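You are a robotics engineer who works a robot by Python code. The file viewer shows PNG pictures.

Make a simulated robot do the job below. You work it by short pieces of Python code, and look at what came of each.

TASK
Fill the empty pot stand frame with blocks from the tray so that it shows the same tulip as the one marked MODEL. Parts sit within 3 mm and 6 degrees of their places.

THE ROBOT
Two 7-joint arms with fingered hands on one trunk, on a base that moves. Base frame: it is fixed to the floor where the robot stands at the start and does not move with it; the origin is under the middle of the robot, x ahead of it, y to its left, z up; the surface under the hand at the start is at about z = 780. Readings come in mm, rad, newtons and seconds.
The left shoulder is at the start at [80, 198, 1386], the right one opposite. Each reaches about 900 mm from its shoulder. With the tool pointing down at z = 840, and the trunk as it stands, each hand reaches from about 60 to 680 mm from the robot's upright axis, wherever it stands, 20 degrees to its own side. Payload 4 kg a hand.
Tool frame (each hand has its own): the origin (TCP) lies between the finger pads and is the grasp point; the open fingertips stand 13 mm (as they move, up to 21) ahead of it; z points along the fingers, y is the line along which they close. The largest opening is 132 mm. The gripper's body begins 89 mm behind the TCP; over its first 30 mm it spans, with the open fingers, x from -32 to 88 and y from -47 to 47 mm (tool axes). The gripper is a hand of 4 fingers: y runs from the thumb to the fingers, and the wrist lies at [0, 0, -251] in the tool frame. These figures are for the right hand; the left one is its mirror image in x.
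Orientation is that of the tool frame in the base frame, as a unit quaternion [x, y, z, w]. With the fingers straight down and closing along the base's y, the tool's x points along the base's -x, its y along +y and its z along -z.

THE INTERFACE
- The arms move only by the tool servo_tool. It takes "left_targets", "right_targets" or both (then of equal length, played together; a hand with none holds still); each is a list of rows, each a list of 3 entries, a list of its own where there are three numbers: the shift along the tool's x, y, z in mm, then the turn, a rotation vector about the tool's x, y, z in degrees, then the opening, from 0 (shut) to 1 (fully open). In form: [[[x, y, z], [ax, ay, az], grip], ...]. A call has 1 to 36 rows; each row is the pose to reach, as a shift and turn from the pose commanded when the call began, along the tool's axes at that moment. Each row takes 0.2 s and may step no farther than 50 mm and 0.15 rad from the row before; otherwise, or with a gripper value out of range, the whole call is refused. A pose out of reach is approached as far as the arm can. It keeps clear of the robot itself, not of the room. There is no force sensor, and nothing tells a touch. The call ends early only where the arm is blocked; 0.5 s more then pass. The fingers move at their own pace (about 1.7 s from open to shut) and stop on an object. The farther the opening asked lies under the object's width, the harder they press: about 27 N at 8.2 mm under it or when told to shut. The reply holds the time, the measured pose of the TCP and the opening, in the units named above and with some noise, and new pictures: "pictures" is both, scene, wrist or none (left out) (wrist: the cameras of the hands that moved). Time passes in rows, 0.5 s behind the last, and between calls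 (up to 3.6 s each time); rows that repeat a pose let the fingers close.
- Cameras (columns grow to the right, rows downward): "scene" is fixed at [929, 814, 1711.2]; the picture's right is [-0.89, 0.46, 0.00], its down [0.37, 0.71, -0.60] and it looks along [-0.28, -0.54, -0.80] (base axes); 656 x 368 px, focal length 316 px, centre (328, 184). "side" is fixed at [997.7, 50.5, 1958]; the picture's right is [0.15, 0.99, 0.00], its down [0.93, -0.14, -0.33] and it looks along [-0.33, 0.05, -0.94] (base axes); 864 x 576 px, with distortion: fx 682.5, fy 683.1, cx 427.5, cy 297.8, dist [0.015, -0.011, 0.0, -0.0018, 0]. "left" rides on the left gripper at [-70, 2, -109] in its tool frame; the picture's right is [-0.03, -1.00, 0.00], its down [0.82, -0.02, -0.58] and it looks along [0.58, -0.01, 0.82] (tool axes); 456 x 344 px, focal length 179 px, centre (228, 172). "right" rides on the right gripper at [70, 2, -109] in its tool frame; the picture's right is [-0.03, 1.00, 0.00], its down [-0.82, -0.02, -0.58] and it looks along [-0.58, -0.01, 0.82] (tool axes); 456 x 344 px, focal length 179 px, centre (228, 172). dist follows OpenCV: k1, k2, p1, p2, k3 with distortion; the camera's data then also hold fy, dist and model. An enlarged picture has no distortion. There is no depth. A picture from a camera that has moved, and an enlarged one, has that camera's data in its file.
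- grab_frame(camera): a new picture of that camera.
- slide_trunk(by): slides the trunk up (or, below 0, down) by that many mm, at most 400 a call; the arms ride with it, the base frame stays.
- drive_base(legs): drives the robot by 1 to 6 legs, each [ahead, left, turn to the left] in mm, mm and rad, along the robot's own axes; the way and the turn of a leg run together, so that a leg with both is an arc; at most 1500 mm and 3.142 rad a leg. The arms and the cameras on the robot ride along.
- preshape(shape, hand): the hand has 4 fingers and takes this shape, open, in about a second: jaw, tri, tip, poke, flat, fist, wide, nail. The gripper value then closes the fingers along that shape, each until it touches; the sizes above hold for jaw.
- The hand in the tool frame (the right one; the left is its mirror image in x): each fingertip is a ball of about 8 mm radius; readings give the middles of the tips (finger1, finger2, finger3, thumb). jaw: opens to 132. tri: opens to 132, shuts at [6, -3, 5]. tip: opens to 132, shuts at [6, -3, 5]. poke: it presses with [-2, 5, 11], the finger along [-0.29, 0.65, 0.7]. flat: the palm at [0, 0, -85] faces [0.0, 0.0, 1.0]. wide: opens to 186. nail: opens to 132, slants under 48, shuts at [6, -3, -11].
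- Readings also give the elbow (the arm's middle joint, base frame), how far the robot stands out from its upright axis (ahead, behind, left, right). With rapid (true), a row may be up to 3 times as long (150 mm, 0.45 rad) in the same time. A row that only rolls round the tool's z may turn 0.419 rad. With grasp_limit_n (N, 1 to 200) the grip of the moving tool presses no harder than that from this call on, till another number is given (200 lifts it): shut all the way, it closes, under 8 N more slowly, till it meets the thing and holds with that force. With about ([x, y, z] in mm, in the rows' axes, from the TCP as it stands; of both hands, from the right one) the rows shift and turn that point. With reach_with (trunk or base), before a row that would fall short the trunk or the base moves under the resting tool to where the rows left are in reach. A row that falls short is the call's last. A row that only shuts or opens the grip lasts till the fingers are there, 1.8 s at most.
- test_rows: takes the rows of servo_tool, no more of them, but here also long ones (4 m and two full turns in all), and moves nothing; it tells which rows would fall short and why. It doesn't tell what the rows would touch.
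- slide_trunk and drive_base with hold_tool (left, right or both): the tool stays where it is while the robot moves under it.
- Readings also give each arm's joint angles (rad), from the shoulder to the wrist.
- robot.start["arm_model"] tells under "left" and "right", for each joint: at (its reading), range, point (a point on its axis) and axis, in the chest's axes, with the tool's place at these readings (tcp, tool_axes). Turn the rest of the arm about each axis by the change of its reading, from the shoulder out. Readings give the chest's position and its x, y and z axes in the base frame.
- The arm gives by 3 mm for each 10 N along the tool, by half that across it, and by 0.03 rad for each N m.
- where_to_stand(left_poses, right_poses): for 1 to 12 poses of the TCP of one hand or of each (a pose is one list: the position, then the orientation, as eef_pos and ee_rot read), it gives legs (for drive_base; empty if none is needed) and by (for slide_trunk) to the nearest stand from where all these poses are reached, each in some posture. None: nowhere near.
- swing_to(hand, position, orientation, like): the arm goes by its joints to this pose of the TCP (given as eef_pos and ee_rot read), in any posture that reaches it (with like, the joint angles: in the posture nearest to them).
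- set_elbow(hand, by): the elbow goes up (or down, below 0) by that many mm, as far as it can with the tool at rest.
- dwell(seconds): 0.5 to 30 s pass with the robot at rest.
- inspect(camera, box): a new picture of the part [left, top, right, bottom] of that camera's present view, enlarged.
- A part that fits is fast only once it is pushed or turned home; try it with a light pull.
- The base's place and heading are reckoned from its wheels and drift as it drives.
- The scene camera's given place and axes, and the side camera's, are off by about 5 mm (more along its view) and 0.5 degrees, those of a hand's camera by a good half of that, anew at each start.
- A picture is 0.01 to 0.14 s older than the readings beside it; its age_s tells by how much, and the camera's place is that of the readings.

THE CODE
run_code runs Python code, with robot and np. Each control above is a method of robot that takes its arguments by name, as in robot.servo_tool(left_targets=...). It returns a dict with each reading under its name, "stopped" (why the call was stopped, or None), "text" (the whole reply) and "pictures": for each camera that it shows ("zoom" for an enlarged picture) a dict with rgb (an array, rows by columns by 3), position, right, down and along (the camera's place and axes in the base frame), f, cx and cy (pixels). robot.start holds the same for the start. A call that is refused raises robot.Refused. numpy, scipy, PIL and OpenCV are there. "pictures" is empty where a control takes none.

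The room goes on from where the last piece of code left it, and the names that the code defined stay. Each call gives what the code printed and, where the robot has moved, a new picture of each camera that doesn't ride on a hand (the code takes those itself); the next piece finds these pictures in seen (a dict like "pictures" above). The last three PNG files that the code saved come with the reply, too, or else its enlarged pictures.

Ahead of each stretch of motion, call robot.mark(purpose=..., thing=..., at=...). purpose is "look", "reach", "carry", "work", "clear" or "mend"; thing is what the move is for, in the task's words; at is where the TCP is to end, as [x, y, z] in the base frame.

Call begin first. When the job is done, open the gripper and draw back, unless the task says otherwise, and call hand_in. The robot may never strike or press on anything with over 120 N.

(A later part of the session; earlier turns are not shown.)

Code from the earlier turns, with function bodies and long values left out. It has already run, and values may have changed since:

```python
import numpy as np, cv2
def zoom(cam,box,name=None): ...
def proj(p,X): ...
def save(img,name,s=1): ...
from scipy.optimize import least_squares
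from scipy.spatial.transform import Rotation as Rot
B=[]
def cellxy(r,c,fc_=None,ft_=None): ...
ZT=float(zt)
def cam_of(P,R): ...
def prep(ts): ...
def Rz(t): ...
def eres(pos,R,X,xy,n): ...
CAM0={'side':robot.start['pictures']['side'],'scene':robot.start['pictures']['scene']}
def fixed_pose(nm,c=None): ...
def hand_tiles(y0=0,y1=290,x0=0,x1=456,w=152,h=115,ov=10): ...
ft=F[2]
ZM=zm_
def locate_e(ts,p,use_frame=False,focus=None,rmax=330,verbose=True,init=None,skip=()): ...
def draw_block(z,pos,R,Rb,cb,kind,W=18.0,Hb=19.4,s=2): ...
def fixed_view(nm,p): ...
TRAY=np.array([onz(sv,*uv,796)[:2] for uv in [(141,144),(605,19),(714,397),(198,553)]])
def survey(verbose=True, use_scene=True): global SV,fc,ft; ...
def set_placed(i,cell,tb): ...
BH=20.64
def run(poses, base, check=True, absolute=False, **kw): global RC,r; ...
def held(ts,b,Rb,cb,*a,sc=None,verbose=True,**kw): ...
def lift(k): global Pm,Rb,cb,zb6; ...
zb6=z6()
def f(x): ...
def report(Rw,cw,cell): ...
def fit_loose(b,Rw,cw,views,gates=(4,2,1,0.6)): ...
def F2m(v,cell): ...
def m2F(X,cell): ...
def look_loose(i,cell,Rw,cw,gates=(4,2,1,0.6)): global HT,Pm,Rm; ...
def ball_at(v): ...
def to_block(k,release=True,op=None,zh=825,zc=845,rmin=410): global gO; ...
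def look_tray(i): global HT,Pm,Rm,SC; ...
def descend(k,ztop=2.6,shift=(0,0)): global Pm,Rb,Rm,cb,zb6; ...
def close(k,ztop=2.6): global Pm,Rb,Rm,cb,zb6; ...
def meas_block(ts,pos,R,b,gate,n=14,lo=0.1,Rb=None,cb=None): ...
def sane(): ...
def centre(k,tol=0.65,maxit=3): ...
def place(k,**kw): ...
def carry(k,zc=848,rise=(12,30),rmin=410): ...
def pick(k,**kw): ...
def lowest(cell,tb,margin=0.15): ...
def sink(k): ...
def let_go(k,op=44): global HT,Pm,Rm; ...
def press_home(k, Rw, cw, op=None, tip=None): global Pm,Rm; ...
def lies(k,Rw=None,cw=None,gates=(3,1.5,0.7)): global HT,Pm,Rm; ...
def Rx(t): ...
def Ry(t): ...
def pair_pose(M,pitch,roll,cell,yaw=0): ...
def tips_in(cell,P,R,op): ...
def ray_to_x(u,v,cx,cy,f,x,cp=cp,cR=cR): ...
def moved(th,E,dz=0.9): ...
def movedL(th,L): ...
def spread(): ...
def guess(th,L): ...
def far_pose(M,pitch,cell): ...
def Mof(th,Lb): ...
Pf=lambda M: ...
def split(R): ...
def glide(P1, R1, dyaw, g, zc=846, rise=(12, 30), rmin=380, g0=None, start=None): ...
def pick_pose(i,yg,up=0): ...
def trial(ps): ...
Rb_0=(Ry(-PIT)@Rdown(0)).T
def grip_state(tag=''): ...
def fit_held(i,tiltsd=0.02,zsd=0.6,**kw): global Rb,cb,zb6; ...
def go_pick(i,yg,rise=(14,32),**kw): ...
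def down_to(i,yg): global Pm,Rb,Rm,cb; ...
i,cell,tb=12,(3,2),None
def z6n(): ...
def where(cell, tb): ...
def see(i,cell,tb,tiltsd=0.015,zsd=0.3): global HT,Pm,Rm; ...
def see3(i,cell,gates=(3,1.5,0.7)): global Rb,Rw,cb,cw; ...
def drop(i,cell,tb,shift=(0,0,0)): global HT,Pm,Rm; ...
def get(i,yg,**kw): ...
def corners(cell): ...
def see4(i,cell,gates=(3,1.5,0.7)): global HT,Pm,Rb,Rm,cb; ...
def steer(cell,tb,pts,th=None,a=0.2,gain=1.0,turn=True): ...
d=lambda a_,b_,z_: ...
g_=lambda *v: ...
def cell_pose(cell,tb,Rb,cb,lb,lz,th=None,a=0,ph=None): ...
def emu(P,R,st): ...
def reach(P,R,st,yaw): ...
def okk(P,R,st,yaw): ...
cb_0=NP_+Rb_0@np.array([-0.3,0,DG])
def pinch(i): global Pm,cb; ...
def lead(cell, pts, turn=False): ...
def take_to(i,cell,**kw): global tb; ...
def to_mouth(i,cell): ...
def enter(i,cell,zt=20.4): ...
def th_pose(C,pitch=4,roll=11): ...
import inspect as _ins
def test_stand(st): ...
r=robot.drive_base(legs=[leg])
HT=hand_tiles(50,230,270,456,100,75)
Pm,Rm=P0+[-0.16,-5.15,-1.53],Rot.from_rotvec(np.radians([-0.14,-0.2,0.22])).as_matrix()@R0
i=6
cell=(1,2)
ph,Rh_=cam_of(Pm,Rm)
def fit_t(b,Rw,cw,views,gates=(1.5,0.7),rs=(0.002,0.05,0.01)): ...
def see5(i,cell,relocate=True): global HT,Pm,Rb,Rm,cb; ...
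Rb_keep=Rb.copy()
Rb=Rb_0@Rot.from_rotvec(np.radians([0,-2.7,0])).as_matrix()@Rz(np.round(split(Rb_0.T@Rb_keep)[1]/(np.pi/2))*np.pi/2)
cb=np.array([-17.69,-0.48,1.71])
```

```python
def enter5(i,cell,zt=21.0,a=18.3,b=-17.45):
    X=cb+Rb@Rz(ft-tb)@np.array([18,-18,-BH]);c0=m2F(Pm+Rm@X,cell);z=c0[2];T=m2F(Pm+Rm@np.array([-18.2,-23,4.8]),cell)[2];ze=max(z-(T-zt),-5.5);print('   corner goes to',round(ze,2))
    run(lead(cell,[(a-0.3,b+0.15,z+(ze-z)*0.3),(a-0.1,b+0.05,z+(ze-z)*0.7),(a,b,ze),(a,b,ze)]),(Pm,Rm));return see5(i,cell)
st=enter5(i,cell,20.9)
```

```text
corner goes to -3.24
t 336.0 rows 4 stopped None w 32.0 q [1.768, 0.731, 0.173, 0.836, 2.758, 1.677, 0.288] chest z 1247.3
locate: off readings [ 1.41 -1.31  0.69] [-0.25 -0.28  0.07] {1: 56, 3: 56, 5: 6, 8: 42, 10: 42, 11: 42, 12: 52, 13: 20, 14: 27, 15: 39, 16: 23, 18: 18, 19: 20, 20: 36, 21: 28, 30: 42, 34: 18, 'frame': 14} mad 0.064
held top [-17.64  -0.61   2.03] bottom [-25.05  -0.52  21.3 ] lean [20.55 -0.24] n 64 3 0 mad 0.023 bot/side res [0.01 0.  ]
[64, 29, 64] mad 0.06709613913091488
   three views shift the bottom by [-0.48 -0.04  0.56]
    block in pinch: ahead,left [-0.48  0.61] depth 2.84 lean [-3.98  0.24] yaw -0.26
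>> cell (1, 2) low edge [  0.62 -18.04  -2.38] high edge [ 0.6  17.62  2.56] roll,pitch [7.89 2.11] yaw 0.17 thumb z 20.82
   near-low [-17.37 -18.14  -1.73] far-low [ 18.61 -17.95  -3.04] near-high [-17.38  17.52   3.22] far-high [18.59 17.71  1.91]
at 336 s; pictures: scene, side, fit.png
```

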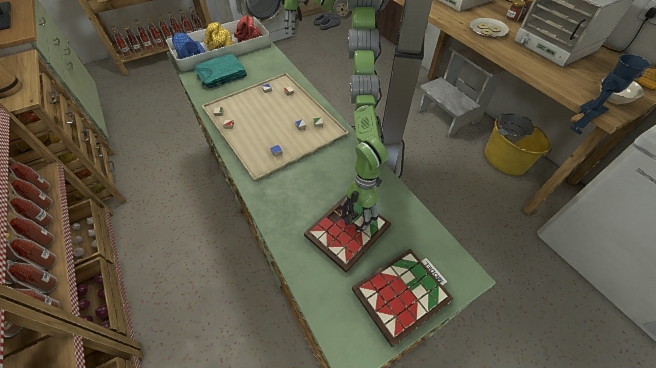

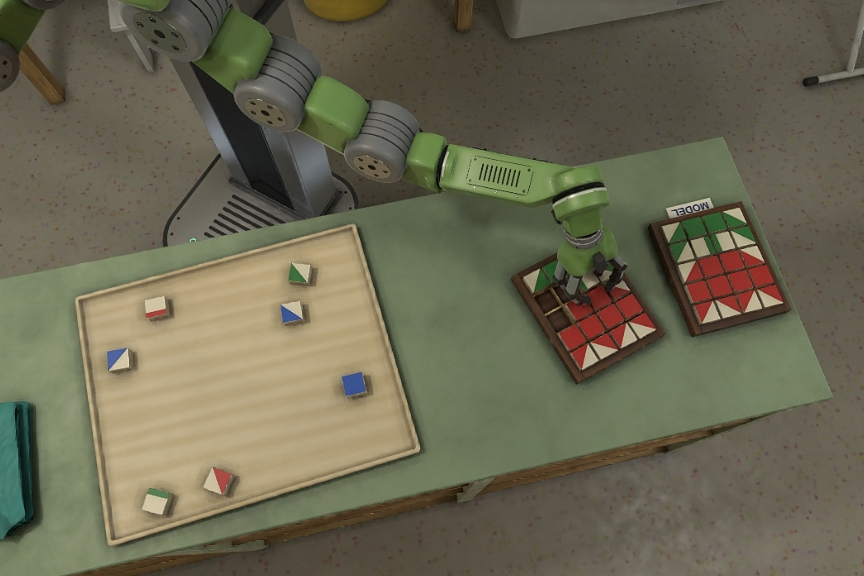

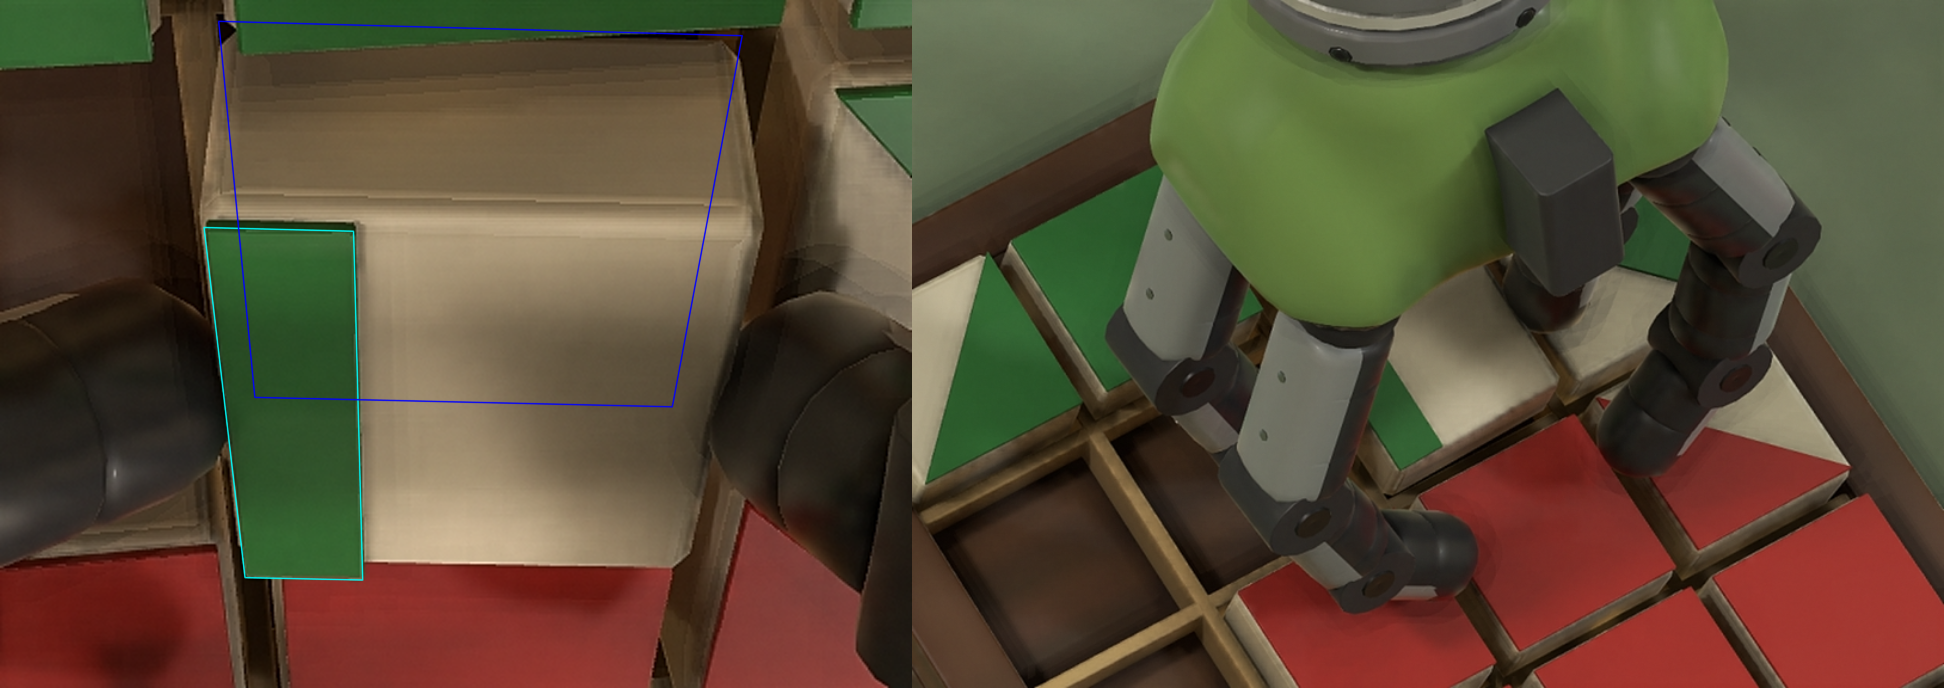

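```python
ok,Rw,cw=drop(i,cell,tb)
```

```text
t 337.2 rows 1 stopped None w 43.0 q [1.768, 0.73, 0.173, 0.836, 2.758, 1.677, 0.288] chest z 1247.3
locate: off readings [ 1.1  -1.3   0.06] [-0.26 -0.27  0.06] {1: 56, 3: 56, 5: 5, 8: 42, 10: 42, 11: 42, 12: 56, 13: 30, 14: 34, 15: 56, 16: 21, 18: 29, 19: 33, 20: 42, 21: 33, 30: 42, 34: 18, 'frame': 12} mad 0.067
[64, 32, 64] mad 0.07917917056493821
turn in frame axes [ 4.24 -0.05 -0.37]
top [ 17.68 -17.62  10.19]
top [-18.32 -17.39  10.17]
top [17.91 18.28 12.85]
top [-18.09  18.51  12.83]
bottom [ 17.7  -16.14  -9.75]
bottom [-18.3  -15.91  -9.78]
bottom [17.93 19.76 -7.09]
bottom [-18.07  19.99  -7.12]
tips [array([  2.13, -32.34,  11.64]), array([ 36.1 , -32.51,  25.19]), array([35.48, 24.06, 32.21]), array([ 1.58, 27.02, 20.36])]
lies at [-0.21  0.4   1.  ] lean [-0.07 -4.24] False
at 337 s; pictures: scene, side, fit.png, sv.png, cv.png
```

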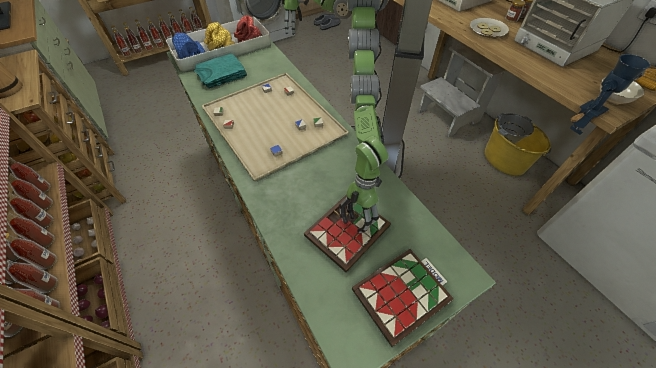

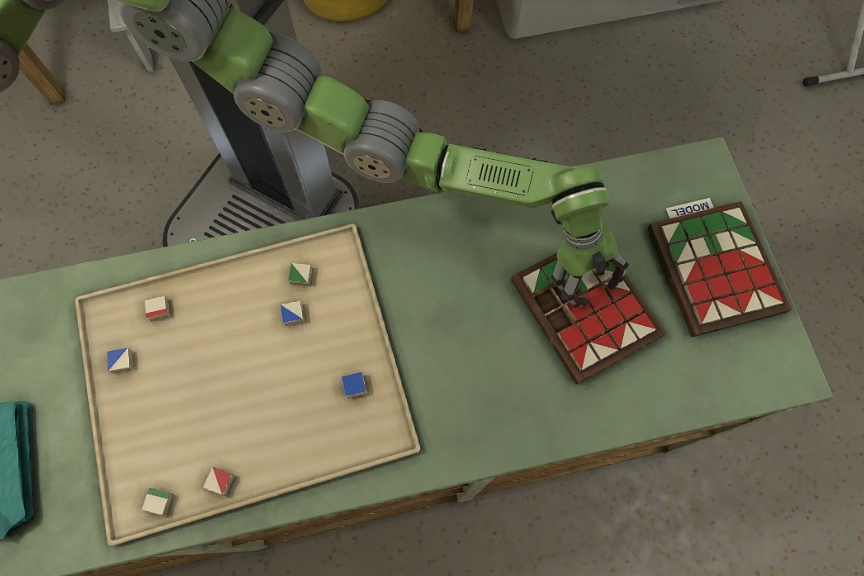

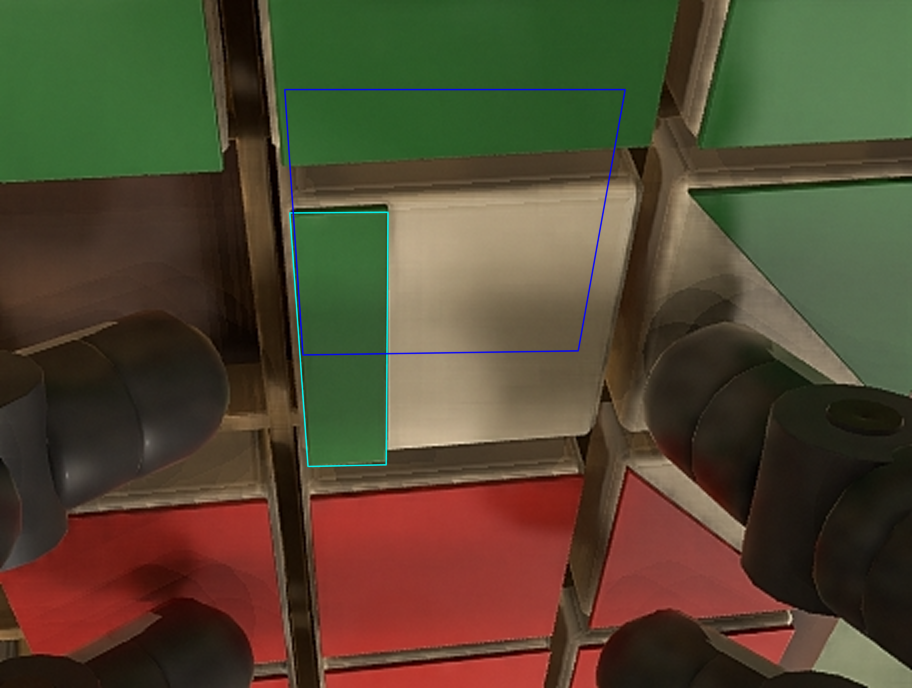

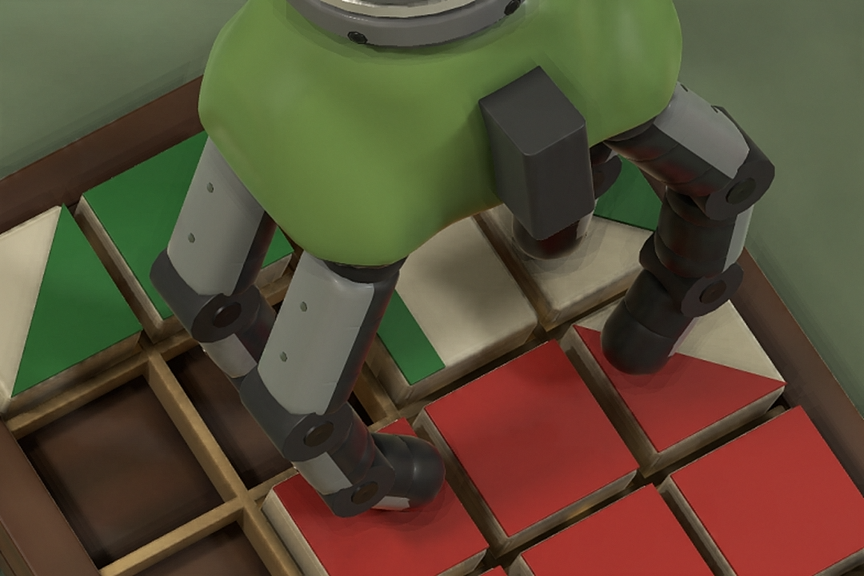

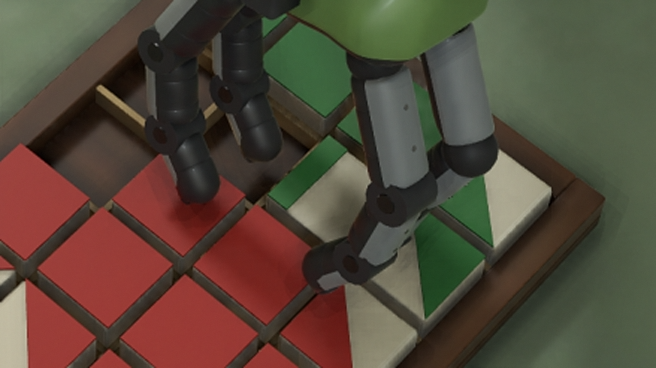

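```python
set_placed(i,cell,tb)
Rw,cw=fit_t(B[i],Rz(tb),np.r_[cellxy(*cell),ZM],[(hand_tiles(100,220,160,300,140,105),*cam_of(Pm,Rm))],rs=(0.0005,0.0005,0.02));print(m2F(cw,cell),np.degrees(split(Rw)[1]-tb))
B[i]['c']=cw[:2].copy();B[i]['t']=split(Rw)[1]
ph,Rh_=cam_of(Pm,Rm);X=cw;Q=(X-ph)@Rh_;u=Q[:2]/Q[2]*179.1+[228,172];zh=zoom('left',[int(u[0]-70),int(u[1]-53),int(u[0]+70),int(u[1]+53)])
save(draw_block(zh,ph,Rh_,Rw,cw,'full',Hb=20.3),'fit')
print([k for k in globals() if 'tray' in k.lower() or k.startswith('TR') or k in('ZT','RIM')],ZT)
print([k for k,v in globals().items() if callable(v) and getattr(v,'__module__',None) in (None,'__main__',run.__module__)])
z3=zoom('side',[120,450,255,540]);save(z3,'t2');print({k:v for k,v in z3.items() if k!='rgb'})
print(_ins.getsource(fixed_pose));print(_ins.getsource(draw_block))
```

```text
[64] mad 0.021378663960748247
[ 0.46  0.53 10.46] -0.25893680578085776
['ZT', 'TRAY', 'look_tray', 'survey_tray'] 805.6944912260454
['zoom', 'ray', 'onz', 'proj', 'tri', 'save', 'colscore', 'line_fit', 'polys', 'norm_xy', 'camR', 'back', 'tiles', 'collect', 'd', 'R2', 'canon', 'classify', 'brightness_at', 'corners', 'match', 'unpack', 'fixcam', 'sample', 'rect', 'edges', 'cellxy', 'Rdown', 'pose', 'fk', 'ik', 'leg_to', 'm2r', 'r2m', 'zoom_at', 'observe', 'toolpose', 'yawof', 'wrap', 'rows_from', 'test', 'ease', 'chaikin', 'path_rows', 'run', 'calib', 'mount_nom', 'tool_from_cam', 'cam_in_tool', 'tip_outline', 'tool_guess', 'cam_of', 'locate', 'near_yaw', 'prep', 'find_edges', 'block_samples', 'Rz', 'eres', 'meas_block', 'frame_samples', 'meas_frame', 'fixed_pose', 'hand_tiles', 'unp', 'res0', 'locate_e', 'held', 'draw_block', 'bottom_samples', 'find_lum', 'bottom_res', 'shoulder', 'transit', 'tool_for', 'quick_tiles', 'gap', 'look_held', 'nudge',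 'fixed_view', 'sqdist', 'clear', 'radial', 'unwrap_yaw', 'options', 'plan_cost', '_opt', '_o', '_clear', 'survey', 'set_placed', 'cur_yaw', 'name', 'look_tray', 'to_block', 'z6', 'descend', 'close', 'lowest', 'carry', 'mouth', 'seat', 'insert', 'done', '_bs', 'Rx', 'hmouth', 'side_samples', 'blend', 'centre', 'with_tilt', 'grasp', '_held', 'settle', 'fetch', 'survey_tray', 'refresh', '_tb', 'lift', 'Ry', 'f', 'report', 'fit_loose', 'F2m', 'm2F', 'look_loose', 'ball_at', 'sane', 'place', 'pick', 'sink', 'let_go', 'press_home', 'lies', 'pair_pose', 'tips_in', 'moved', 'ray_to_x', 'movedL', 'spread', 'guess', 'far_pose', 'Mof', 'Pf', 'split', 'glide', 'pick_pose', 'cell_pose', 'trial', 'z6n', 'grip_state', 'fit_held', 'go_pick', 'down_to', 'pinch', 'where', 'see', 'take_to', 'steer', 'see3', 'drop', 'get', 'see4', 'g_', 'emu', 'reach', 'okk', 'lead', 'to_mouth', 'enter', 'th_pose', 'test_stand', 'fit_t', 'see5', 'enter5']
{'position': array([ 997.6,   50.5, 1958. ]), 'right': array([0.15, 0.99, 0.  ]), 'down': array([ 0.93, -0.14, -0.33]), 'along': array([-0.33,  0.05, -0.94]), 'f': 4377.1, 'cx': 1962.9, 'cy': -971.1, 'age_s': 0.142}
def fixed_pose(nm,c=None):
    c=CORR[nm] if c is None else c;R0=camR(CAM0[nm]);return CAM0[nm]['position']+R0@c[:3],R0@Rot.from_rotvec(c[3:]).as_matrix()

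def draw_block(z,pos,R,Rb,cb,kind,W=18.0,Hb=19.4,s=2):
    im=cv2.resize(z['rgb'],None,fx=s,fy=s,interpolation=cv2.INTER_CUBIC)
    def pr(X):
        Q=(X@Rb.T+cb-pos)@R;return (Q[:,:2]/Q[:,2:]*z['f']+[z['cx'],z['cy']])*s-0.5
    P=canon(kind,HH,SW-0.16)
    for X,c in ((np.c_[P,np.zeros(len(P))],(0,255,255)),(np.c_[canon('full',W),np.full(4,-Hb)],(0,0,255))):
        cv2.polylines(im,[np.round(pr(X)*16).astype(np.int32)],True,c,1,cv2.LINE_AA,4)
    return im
at 337 s; pictures: fit.png, t2.png
```

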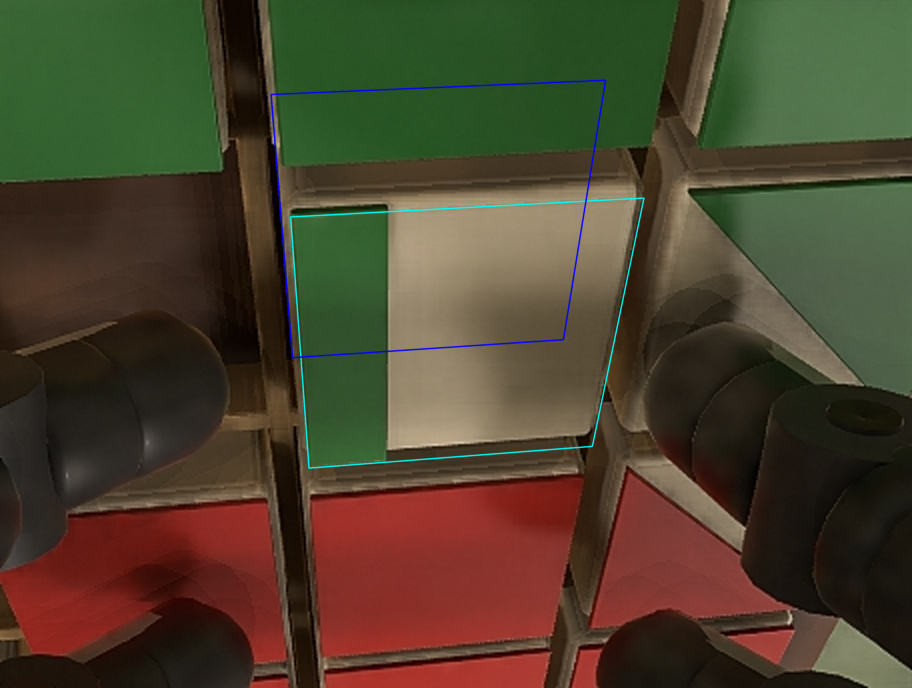

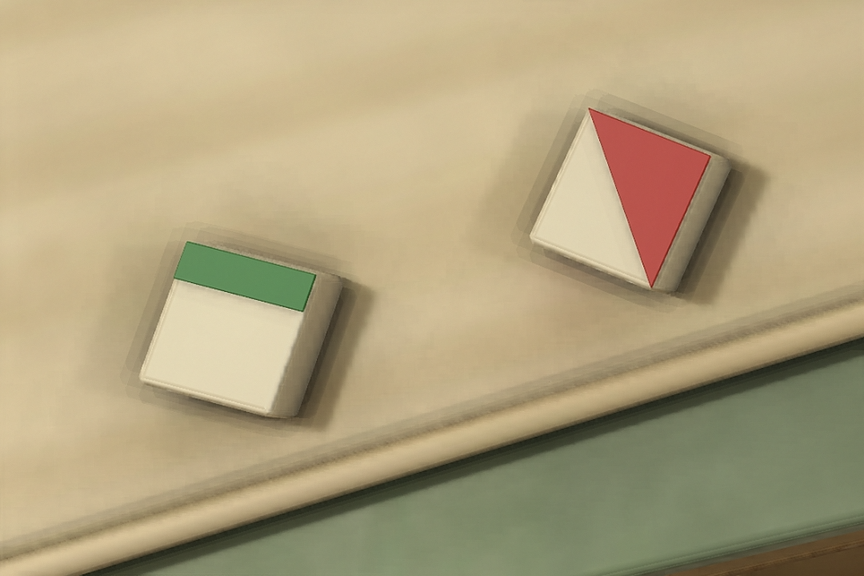

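```python
print(TRAY)
pos,R=fixed_pose('side');im=z3['rgb'].copy()
def pr(X):
    Q=(np.atleast_2d(X)-pos)@R;return Q[:,:2]/Q[:,2:]*z3['f']+[z3['cx'],z3['cy']]
for k,yg in ((22,68),(23,61)):
    P,R_=pick_pose(k,np.radians(yg))
    for sx in (-1,1):
        for sy in (-1,1):
            T=P+R_@np.array([18.2*sx,30.2*sy,4.8]);C=T+np.c_[8.5*np.cos(np.linspace(0,6.28,30)),8.5*np.sin(np.linspace(0,6.28,30)),np.zeros(30)];print(k,T)
            C[:,2]=797
            cv2.polylines(im,[np.round(pr(C)*16).astype(np.int32)],True,(0,0,255) if sx<0 else (255,0,255),1,cv2.LINE_AA,4)
save(im,'t2')
```

```text
[[ 501.64 -507.29]
 [ 430.47   -6.27]
 [ 852.44   52.78]
 [ 922.31 -447.29]]
22 [ 843.23 -362.59  802.19]
22 [ 899.1  -385.53  802.19]
22 [ 855.75 -332.07  817.58]
22 [ 911.63 -355.01  817.58]
23 [ 827.89 -260.42  802.19]
23 [ 880.8  -289.56  802.19]
23 [ 843.81 -231.52  817.58]
23 [ 896.71 -260.66  817.58]
at 337 s; pictures: t2.png
```

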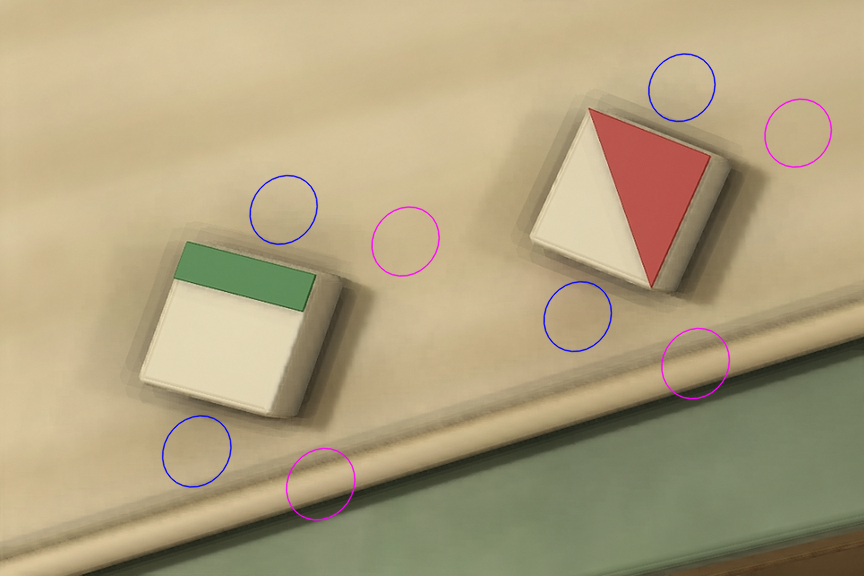

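```python
i=22;cell=(1,1)
yg=go_pick(i,68,zc=850)
save(r['pictures']['left'],'h',2);print(r['left_elbow'])
ph,Rh_=cam_of(Pm,Rm);X=np.r_[B[i]['c'],B[i]['z']];Q=(X-ph)@Rh_;u=Q[:2]/Q[2]*179.1+[228,172];zh=zoom('left',[int(u[0]-70),int(u[1]-53),int(u[0]+70),int(u[1]+53)])
save(draw_block(zh,ph,Rh_,Rz(B[i]['t']),X,B[i]['kind'],Hb=20.3),'fit');survey(True)
```

```text
t 342.5 rows 22 stopped None w 42.7 q [0.185, 1.049, -0.087, 0.614, 2.058, 1.97, 2.58] chest z 1249.1
locate: off readings [ 1.22 -0.58  1.8 ] [-0.18 -0.05  0.04] {22: 18, 23: 15} mad 0.044
   actual minus commanded turn [-0.    0.04  0.18]
   block 22 in tool [-26.55   0.32  17.48] yaw off -0.16 tool lean [ 9.08 22.43]
   its own fit differs by [ 0.04 -0.03  0.39] [-0.   -0.    0.25]
[559.5, -308.0, 1097.1]
frame moved [0.01 0.07] 0.02 n 29
  placed 1 (0, 1) off [-0.02  0.15] yaw -0.07 height -0.14 tilt [-0.23 -0.59] [56, 56]
  placed 3 (0, 2) off [-0.12  0.09] yaw 0.06 height -0.21 tilt [-0.44 -0.59] [56, 56]
  placed 5 (3, 0) off [ 0.25 -0.18] yaw 0.45 height -0.07 tilt [-0.23 -0.  ] [56, 56]
  placed 6 (1, 2) off [-0.25  0.48] yaw -0.3 height -0.25 tilt [-1.07 -0.69] [36, 36]
  placed 7 (4, 0) off [-0.33 -0.09] yaw -0.05 height -0.16 tilt [-1.06  1.26] [42, 42]
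  placed 8 (0, 3) off [ 0.4 -0.3] yaw 0.01 height -0.14 tilt [-0.51 -0.77] [42, 42]
  placed 10 (4, 2) off [0.21 0.4 ] yaw -0.32 height -0.12 tilt [-1.05  1.07] [42, 42]
  placed 11 (0, 0) off [-0.49  0.24] yaw -0.4 height -0.44 tilt [ 0.68 -0.45] [42, 42]
  placed 12 (3, 2) off [-0.43  0.22] yaw -0.01 height -0.05 tilt [-0.42 -0.29] [56, 56]
  placed 13 (3, 3) off [-0.07 -0.41] yaw 0.01 height -0.07 tilt [-0.25 -0.22] [56, 56]
  placed 14 (2, 1) off [0.13 0.24] yaw 0.11 height -0.11 tilt [-0.17 -0.21] [56, 56]
  placed 15 (2, 2) off [0.36 0.04] yaw -0.16 height -0.2 tilt [-0.54 -0.18] [56, 56]
  placed 16 (1, 3) off [ 0.03 -0.42] yaw 0.01 height -0.17 tilt [-0.19 -0.34] [42, 42]
  placed 18 (3, 1) off [-0.4  -0.05] yaw 0.05 height -0.07 tilt [-0.52 -0.08] [56, 56]
  placed 19 (4, 3) off [ 0.68 -0.42] yaw 0.01 height -0.2 tilt [-0.18  1.03] [42, 42]
  placed 20 (4, 1) off [-0.04 -0.52] yaw -0.04 height -0.08 tilt [-0.75  1.04] [42, 42]
  placed 21 (2, 3) off [-0.51  0.32] yaw -0.19 height -0.01 tilt [0.03 0.62] [42, 42]
at 343 s; pictures: scene, side, h.png, fit.png
```

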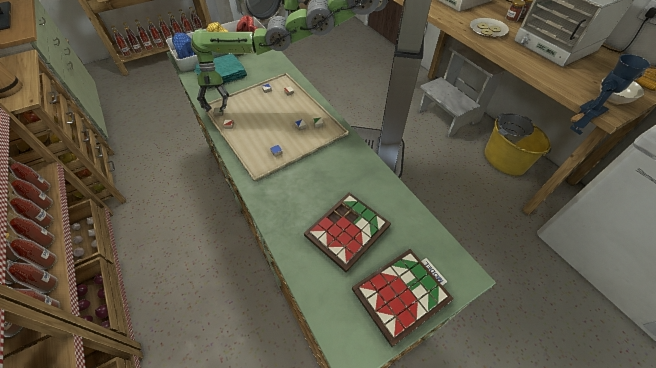

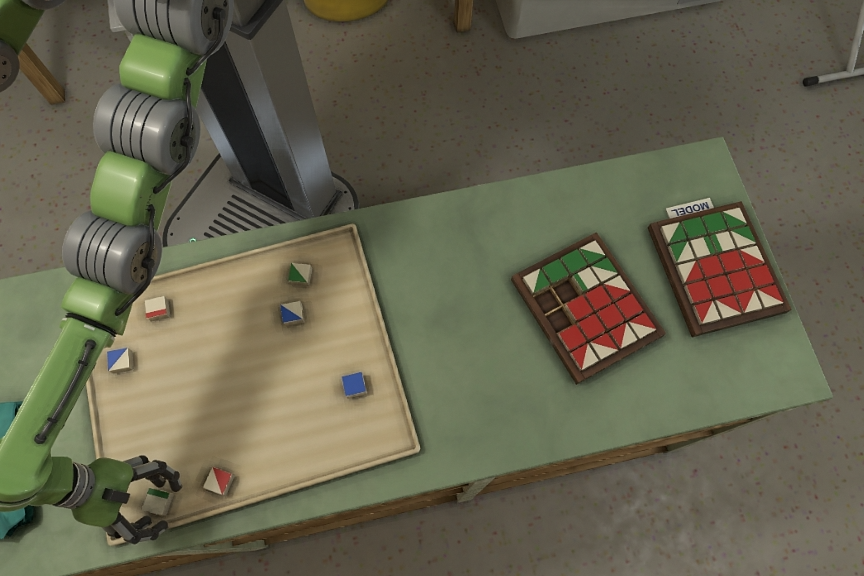

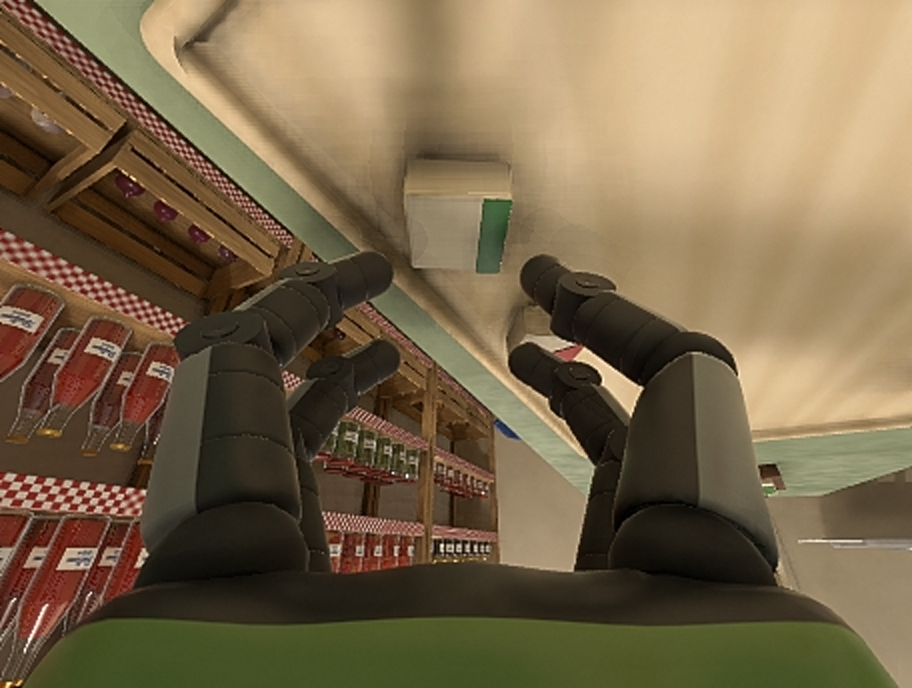

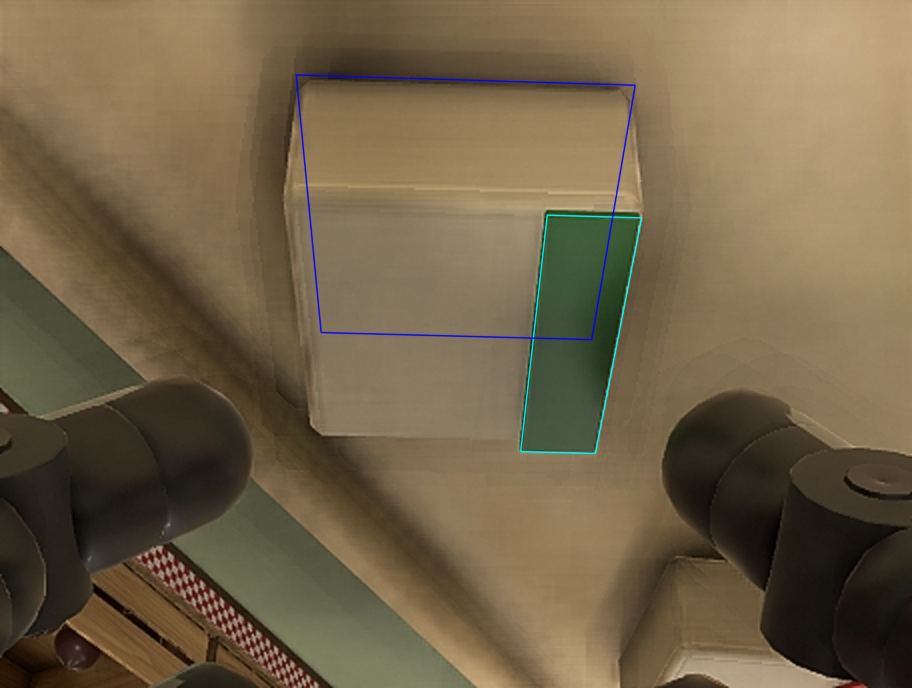

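```python
down_to(i,yg);e=Rb_0.T@(cb-cb_0);save(zb6[0],'pick',1.3);print(e)
if np.abs(e).max()<2.5:
    e,ln=pinch(i)
    ph,Rh_=cam_of(Pm,Rm);save(draw_block(zb6[0],ph,Rh_,Rm@Rb,Pm+Rm@cb,B[i]['kind'],Hb=20.3),'fit')
```

```text
t 343.4 rows 4 stopped None w 42.7 q [0.182, 1.134, -0.159, 0.496, 2.122, 1.838, 2.693] chest z 1249.1
held top [-17.93   0.38   1.69] bottom [-26.65   0.42  20.4 ] lean [24.19 -0.1 ] n 12 0 0 mad 0.009 bot/side res [0 0]
    block in pinch: ahead,left [-0.91 -0.38] depth 3.05 lean [-0.02  0.1 ] yaw 0.12
[-0.91 -0.38 -0.45]
t 344.5 rows 2 stopped None w 30.7 q [0.182, 1.126, -0.155, 0.504, 2.121, 1.843, 2.69] chest z 1249.1
[[-18.3, 25.1, 5.1], [18.0, 16.5, 2.6], [18.7, -17.4, 2.8], [-18.6, -22.5, 4.9]]
held top [-16.77   0.72   1.51] bottom [-25.2    0.71  20.35] lean [23.39  0.02] n 22 16 0 mad 0.015 bot/side res [-0.  0.]
    block in pinch: ahead,left [ 0.06 -0.72] depth 3.7 lean [-0.91 -0.02] yaw -0.3
at 344 s; pictures: scene, side, pick.png, fit.png
```

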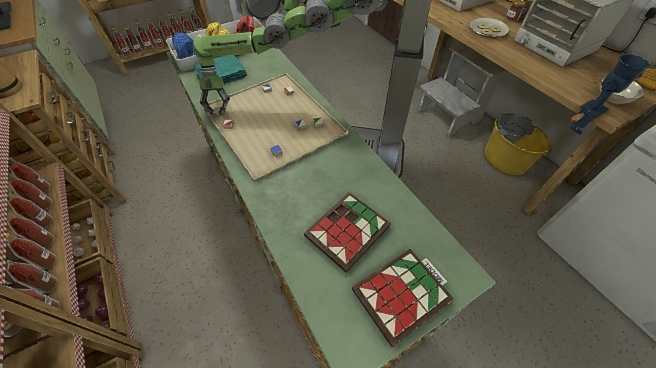

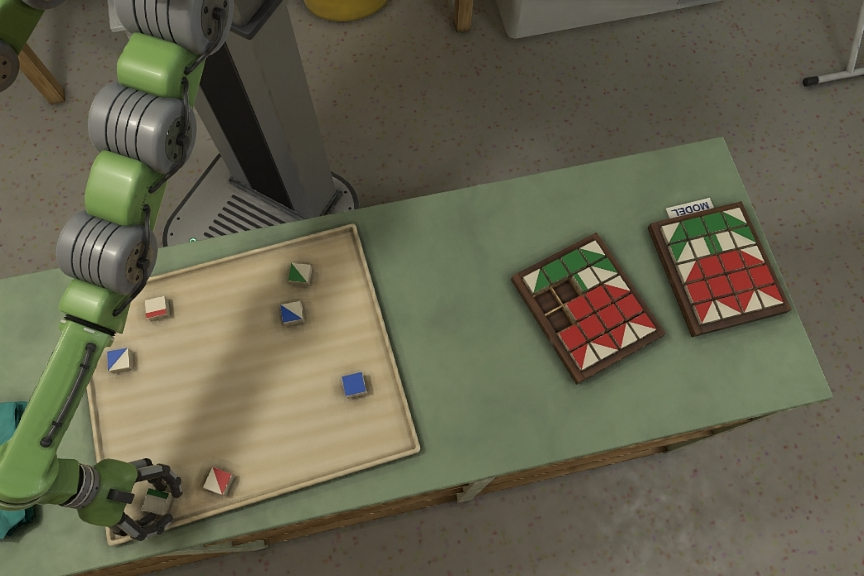

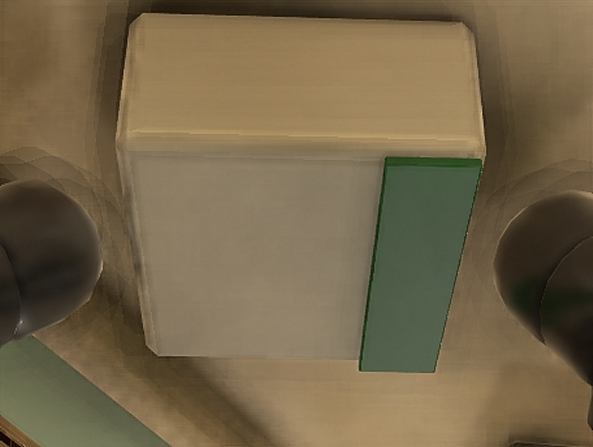

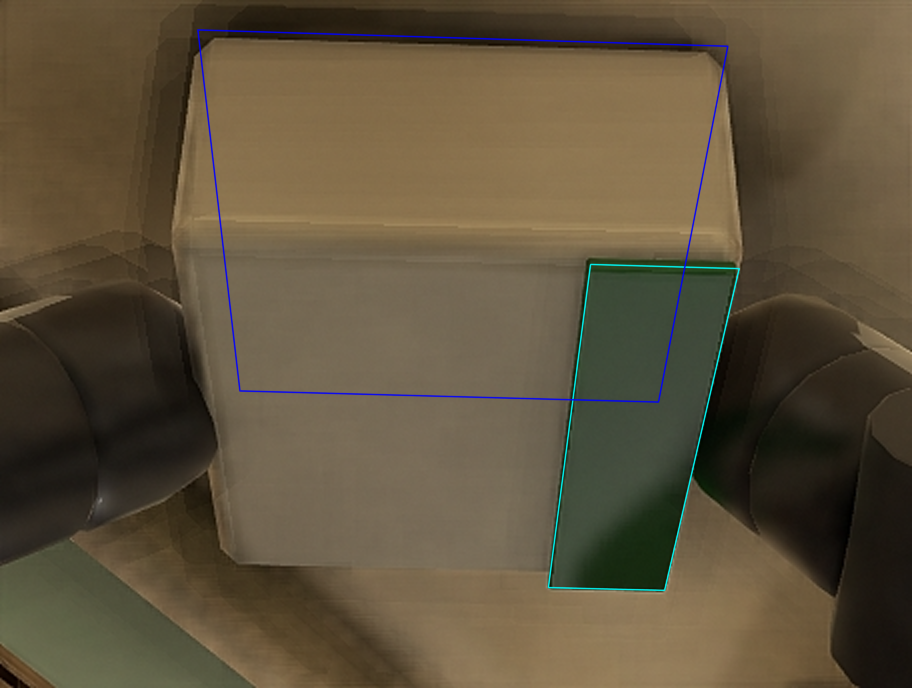

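```python
st=take_to(i,cell)
ph,Rh_=cam_of(Pm,Rm);save(draw_block(zb6[0],ph,Rh_,Rm@Rb,Pm+Rm@cb,B[i]['kind'],Hb=20.3),'fit');save(r['pictures']['left'],'h',2);print(r['left_elbow'])
```

```text
t 349.8 rows 21 stopped None w 31.3 q [1.721, 0.585, 0.276, 1.011, 2.677, 1.848, 0.276] chest z 1247.2
[[-18.0, 26.0, 6.0], [17.8, 23.5, 4.7], [18.0, -24.1, 4.8], [-19.0, -23.9, 6.3]]
locate: off readings [ 0.96 -0.29 -0.22] [-0.15 -0.31  0.08] {1: 56, 3: 56, 5: 26, 6: 14, 7: 14, 8: 42, 10: 21, 11: 42, 12: 31, 13: 14, 14: 20, 15: 23, 16: 42, 18: 56, 19: 14, 20: 42, 21: 14, 'frame': 5} mad 0.064
   actual minus commanded turn [ 0.1  -0.27 -0.07]
held top [-16.82   0.96   1.94] bottom [-24.91   0.94  20.93] lean [22.44  0.06] n 59 16 0 mad 0.019 bot/side res [0.01 0.  ]
    block in pinch: ahead,left [ 0.21 -0.96] depth 3.28 lean [-1.94 -0.06] yaw 0.03
>> cell (1, 1) low edge [ -0.9  -20.06  15.96] high edge [-1.09 15.63 20.7 ] roll,pitch [7.53 3.68] yaw 0.55 thumb z 38.63
[410.3, 47.5, 1025.4]
at 350 s; pictures: scene, side, fit.png, h.png
```

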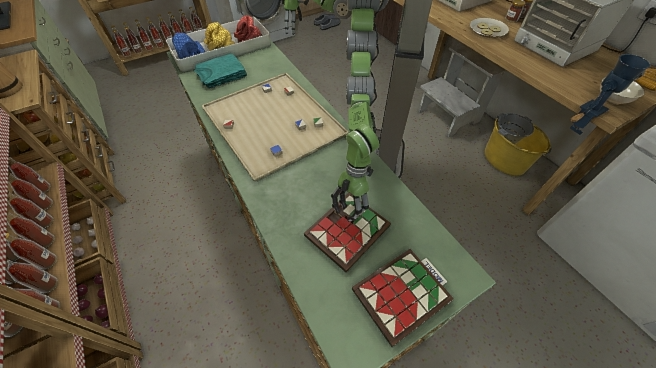

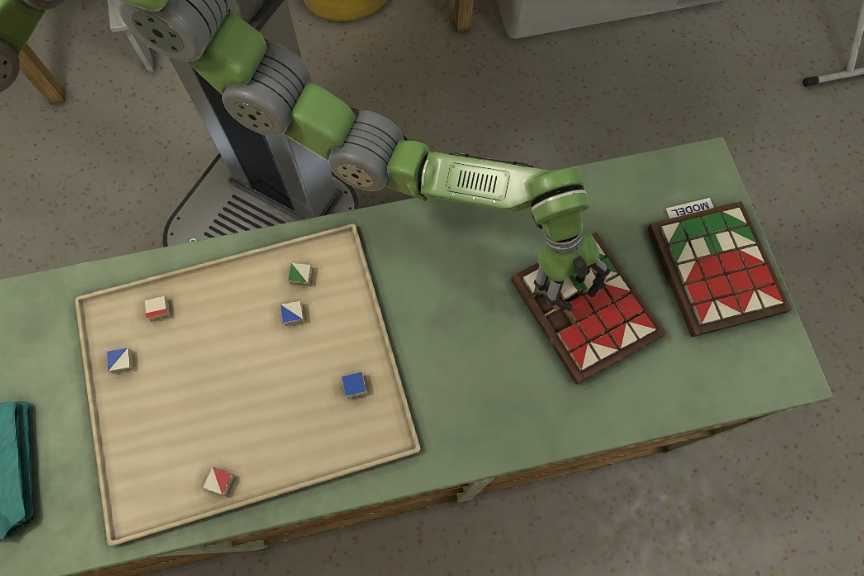

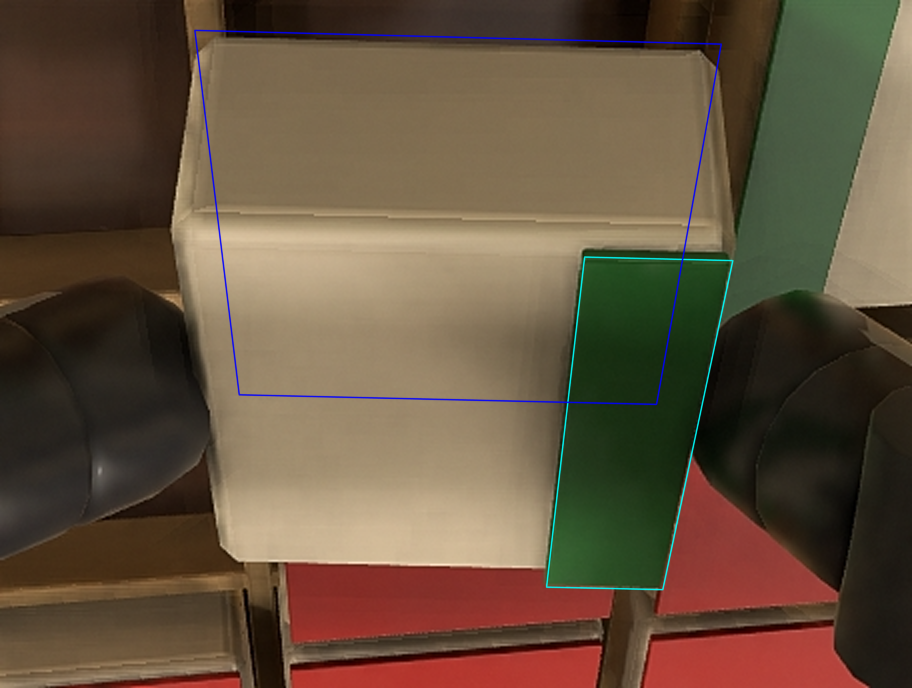

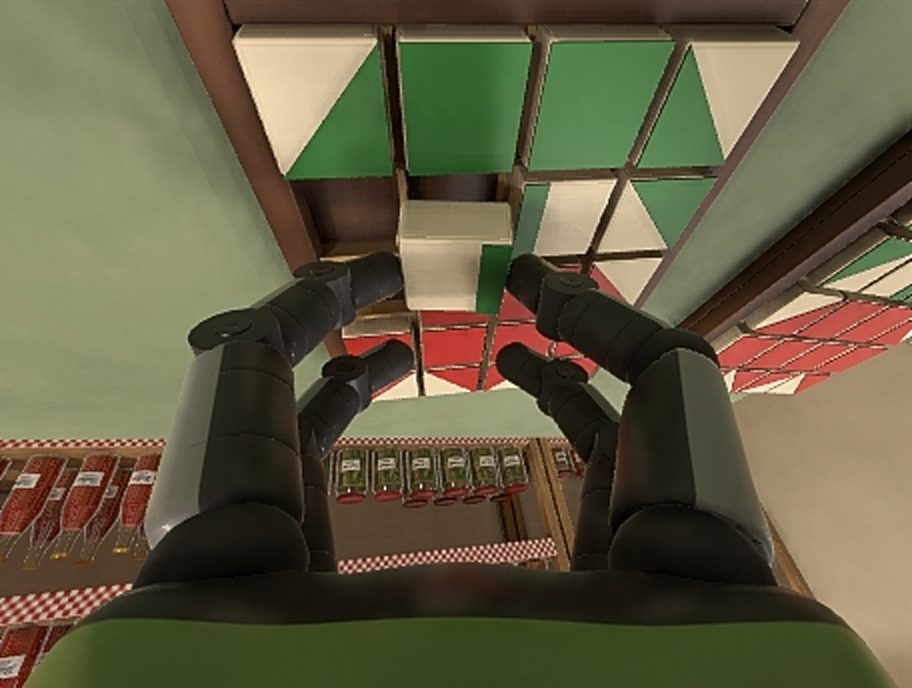

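```python
run(lead(cell,[(17.8,-17.4,11),(17.8,-17.2,4),(17.8,-17.2,1.6),(17.8,-17.2,1.6)],True),(Pm,Rm));st=see5(i,cell)
```

```text
t 350.8 rows 4 stopped None w 31.3 q [1.726, 0.595, 0.248, 0.988, 2.704, 1.796, 0.291] chest z 1247.2
locate: off readings [ 0.9  -0.75  0.3 ] [-0.06 -0.2   0.03] {1: 56, 3: 56, 5: 12, 6: 11, 7: 28, 8: 42, 10: 29, 11: 42, 12: 37, 13: 12, 14: 34, 15: 24, 16: 42, 18: 56, 19: 11, 20: 42, 'frame': 7} mad 0.065
held top [-16.79   0.96   2.07] bottom [-24.87   0.94  21.07] lean [22.41  0.04] n 59 16 0 mad 0.026 bot/side res [-0.01  0.  ]
[51, 42, 18] mad 0.057323473113290536
   three views shift the bottom by [-0.37 -0.05  0.43]
    block in pinch: ahead,left [ 0.29 -0.96] depth 3.18 lean [-1.97 -0.04] yaw -0.06
>> cell (1, 1) low edge [ -0.15 -17.17   3.26] high edge [-0.31 18.52  7.98] roll,pitch [7.51 3.66] yaw 0.49 thumb z 26.03
   near-low [-18.12 -17.39   4.39] far-low [ 17.81 -16.94   2.13] near-high [-18.27  18.29   9.11] far-high [17.65 18.75  6.86]
at 351 s; pictures: scene, side, fit.png
```

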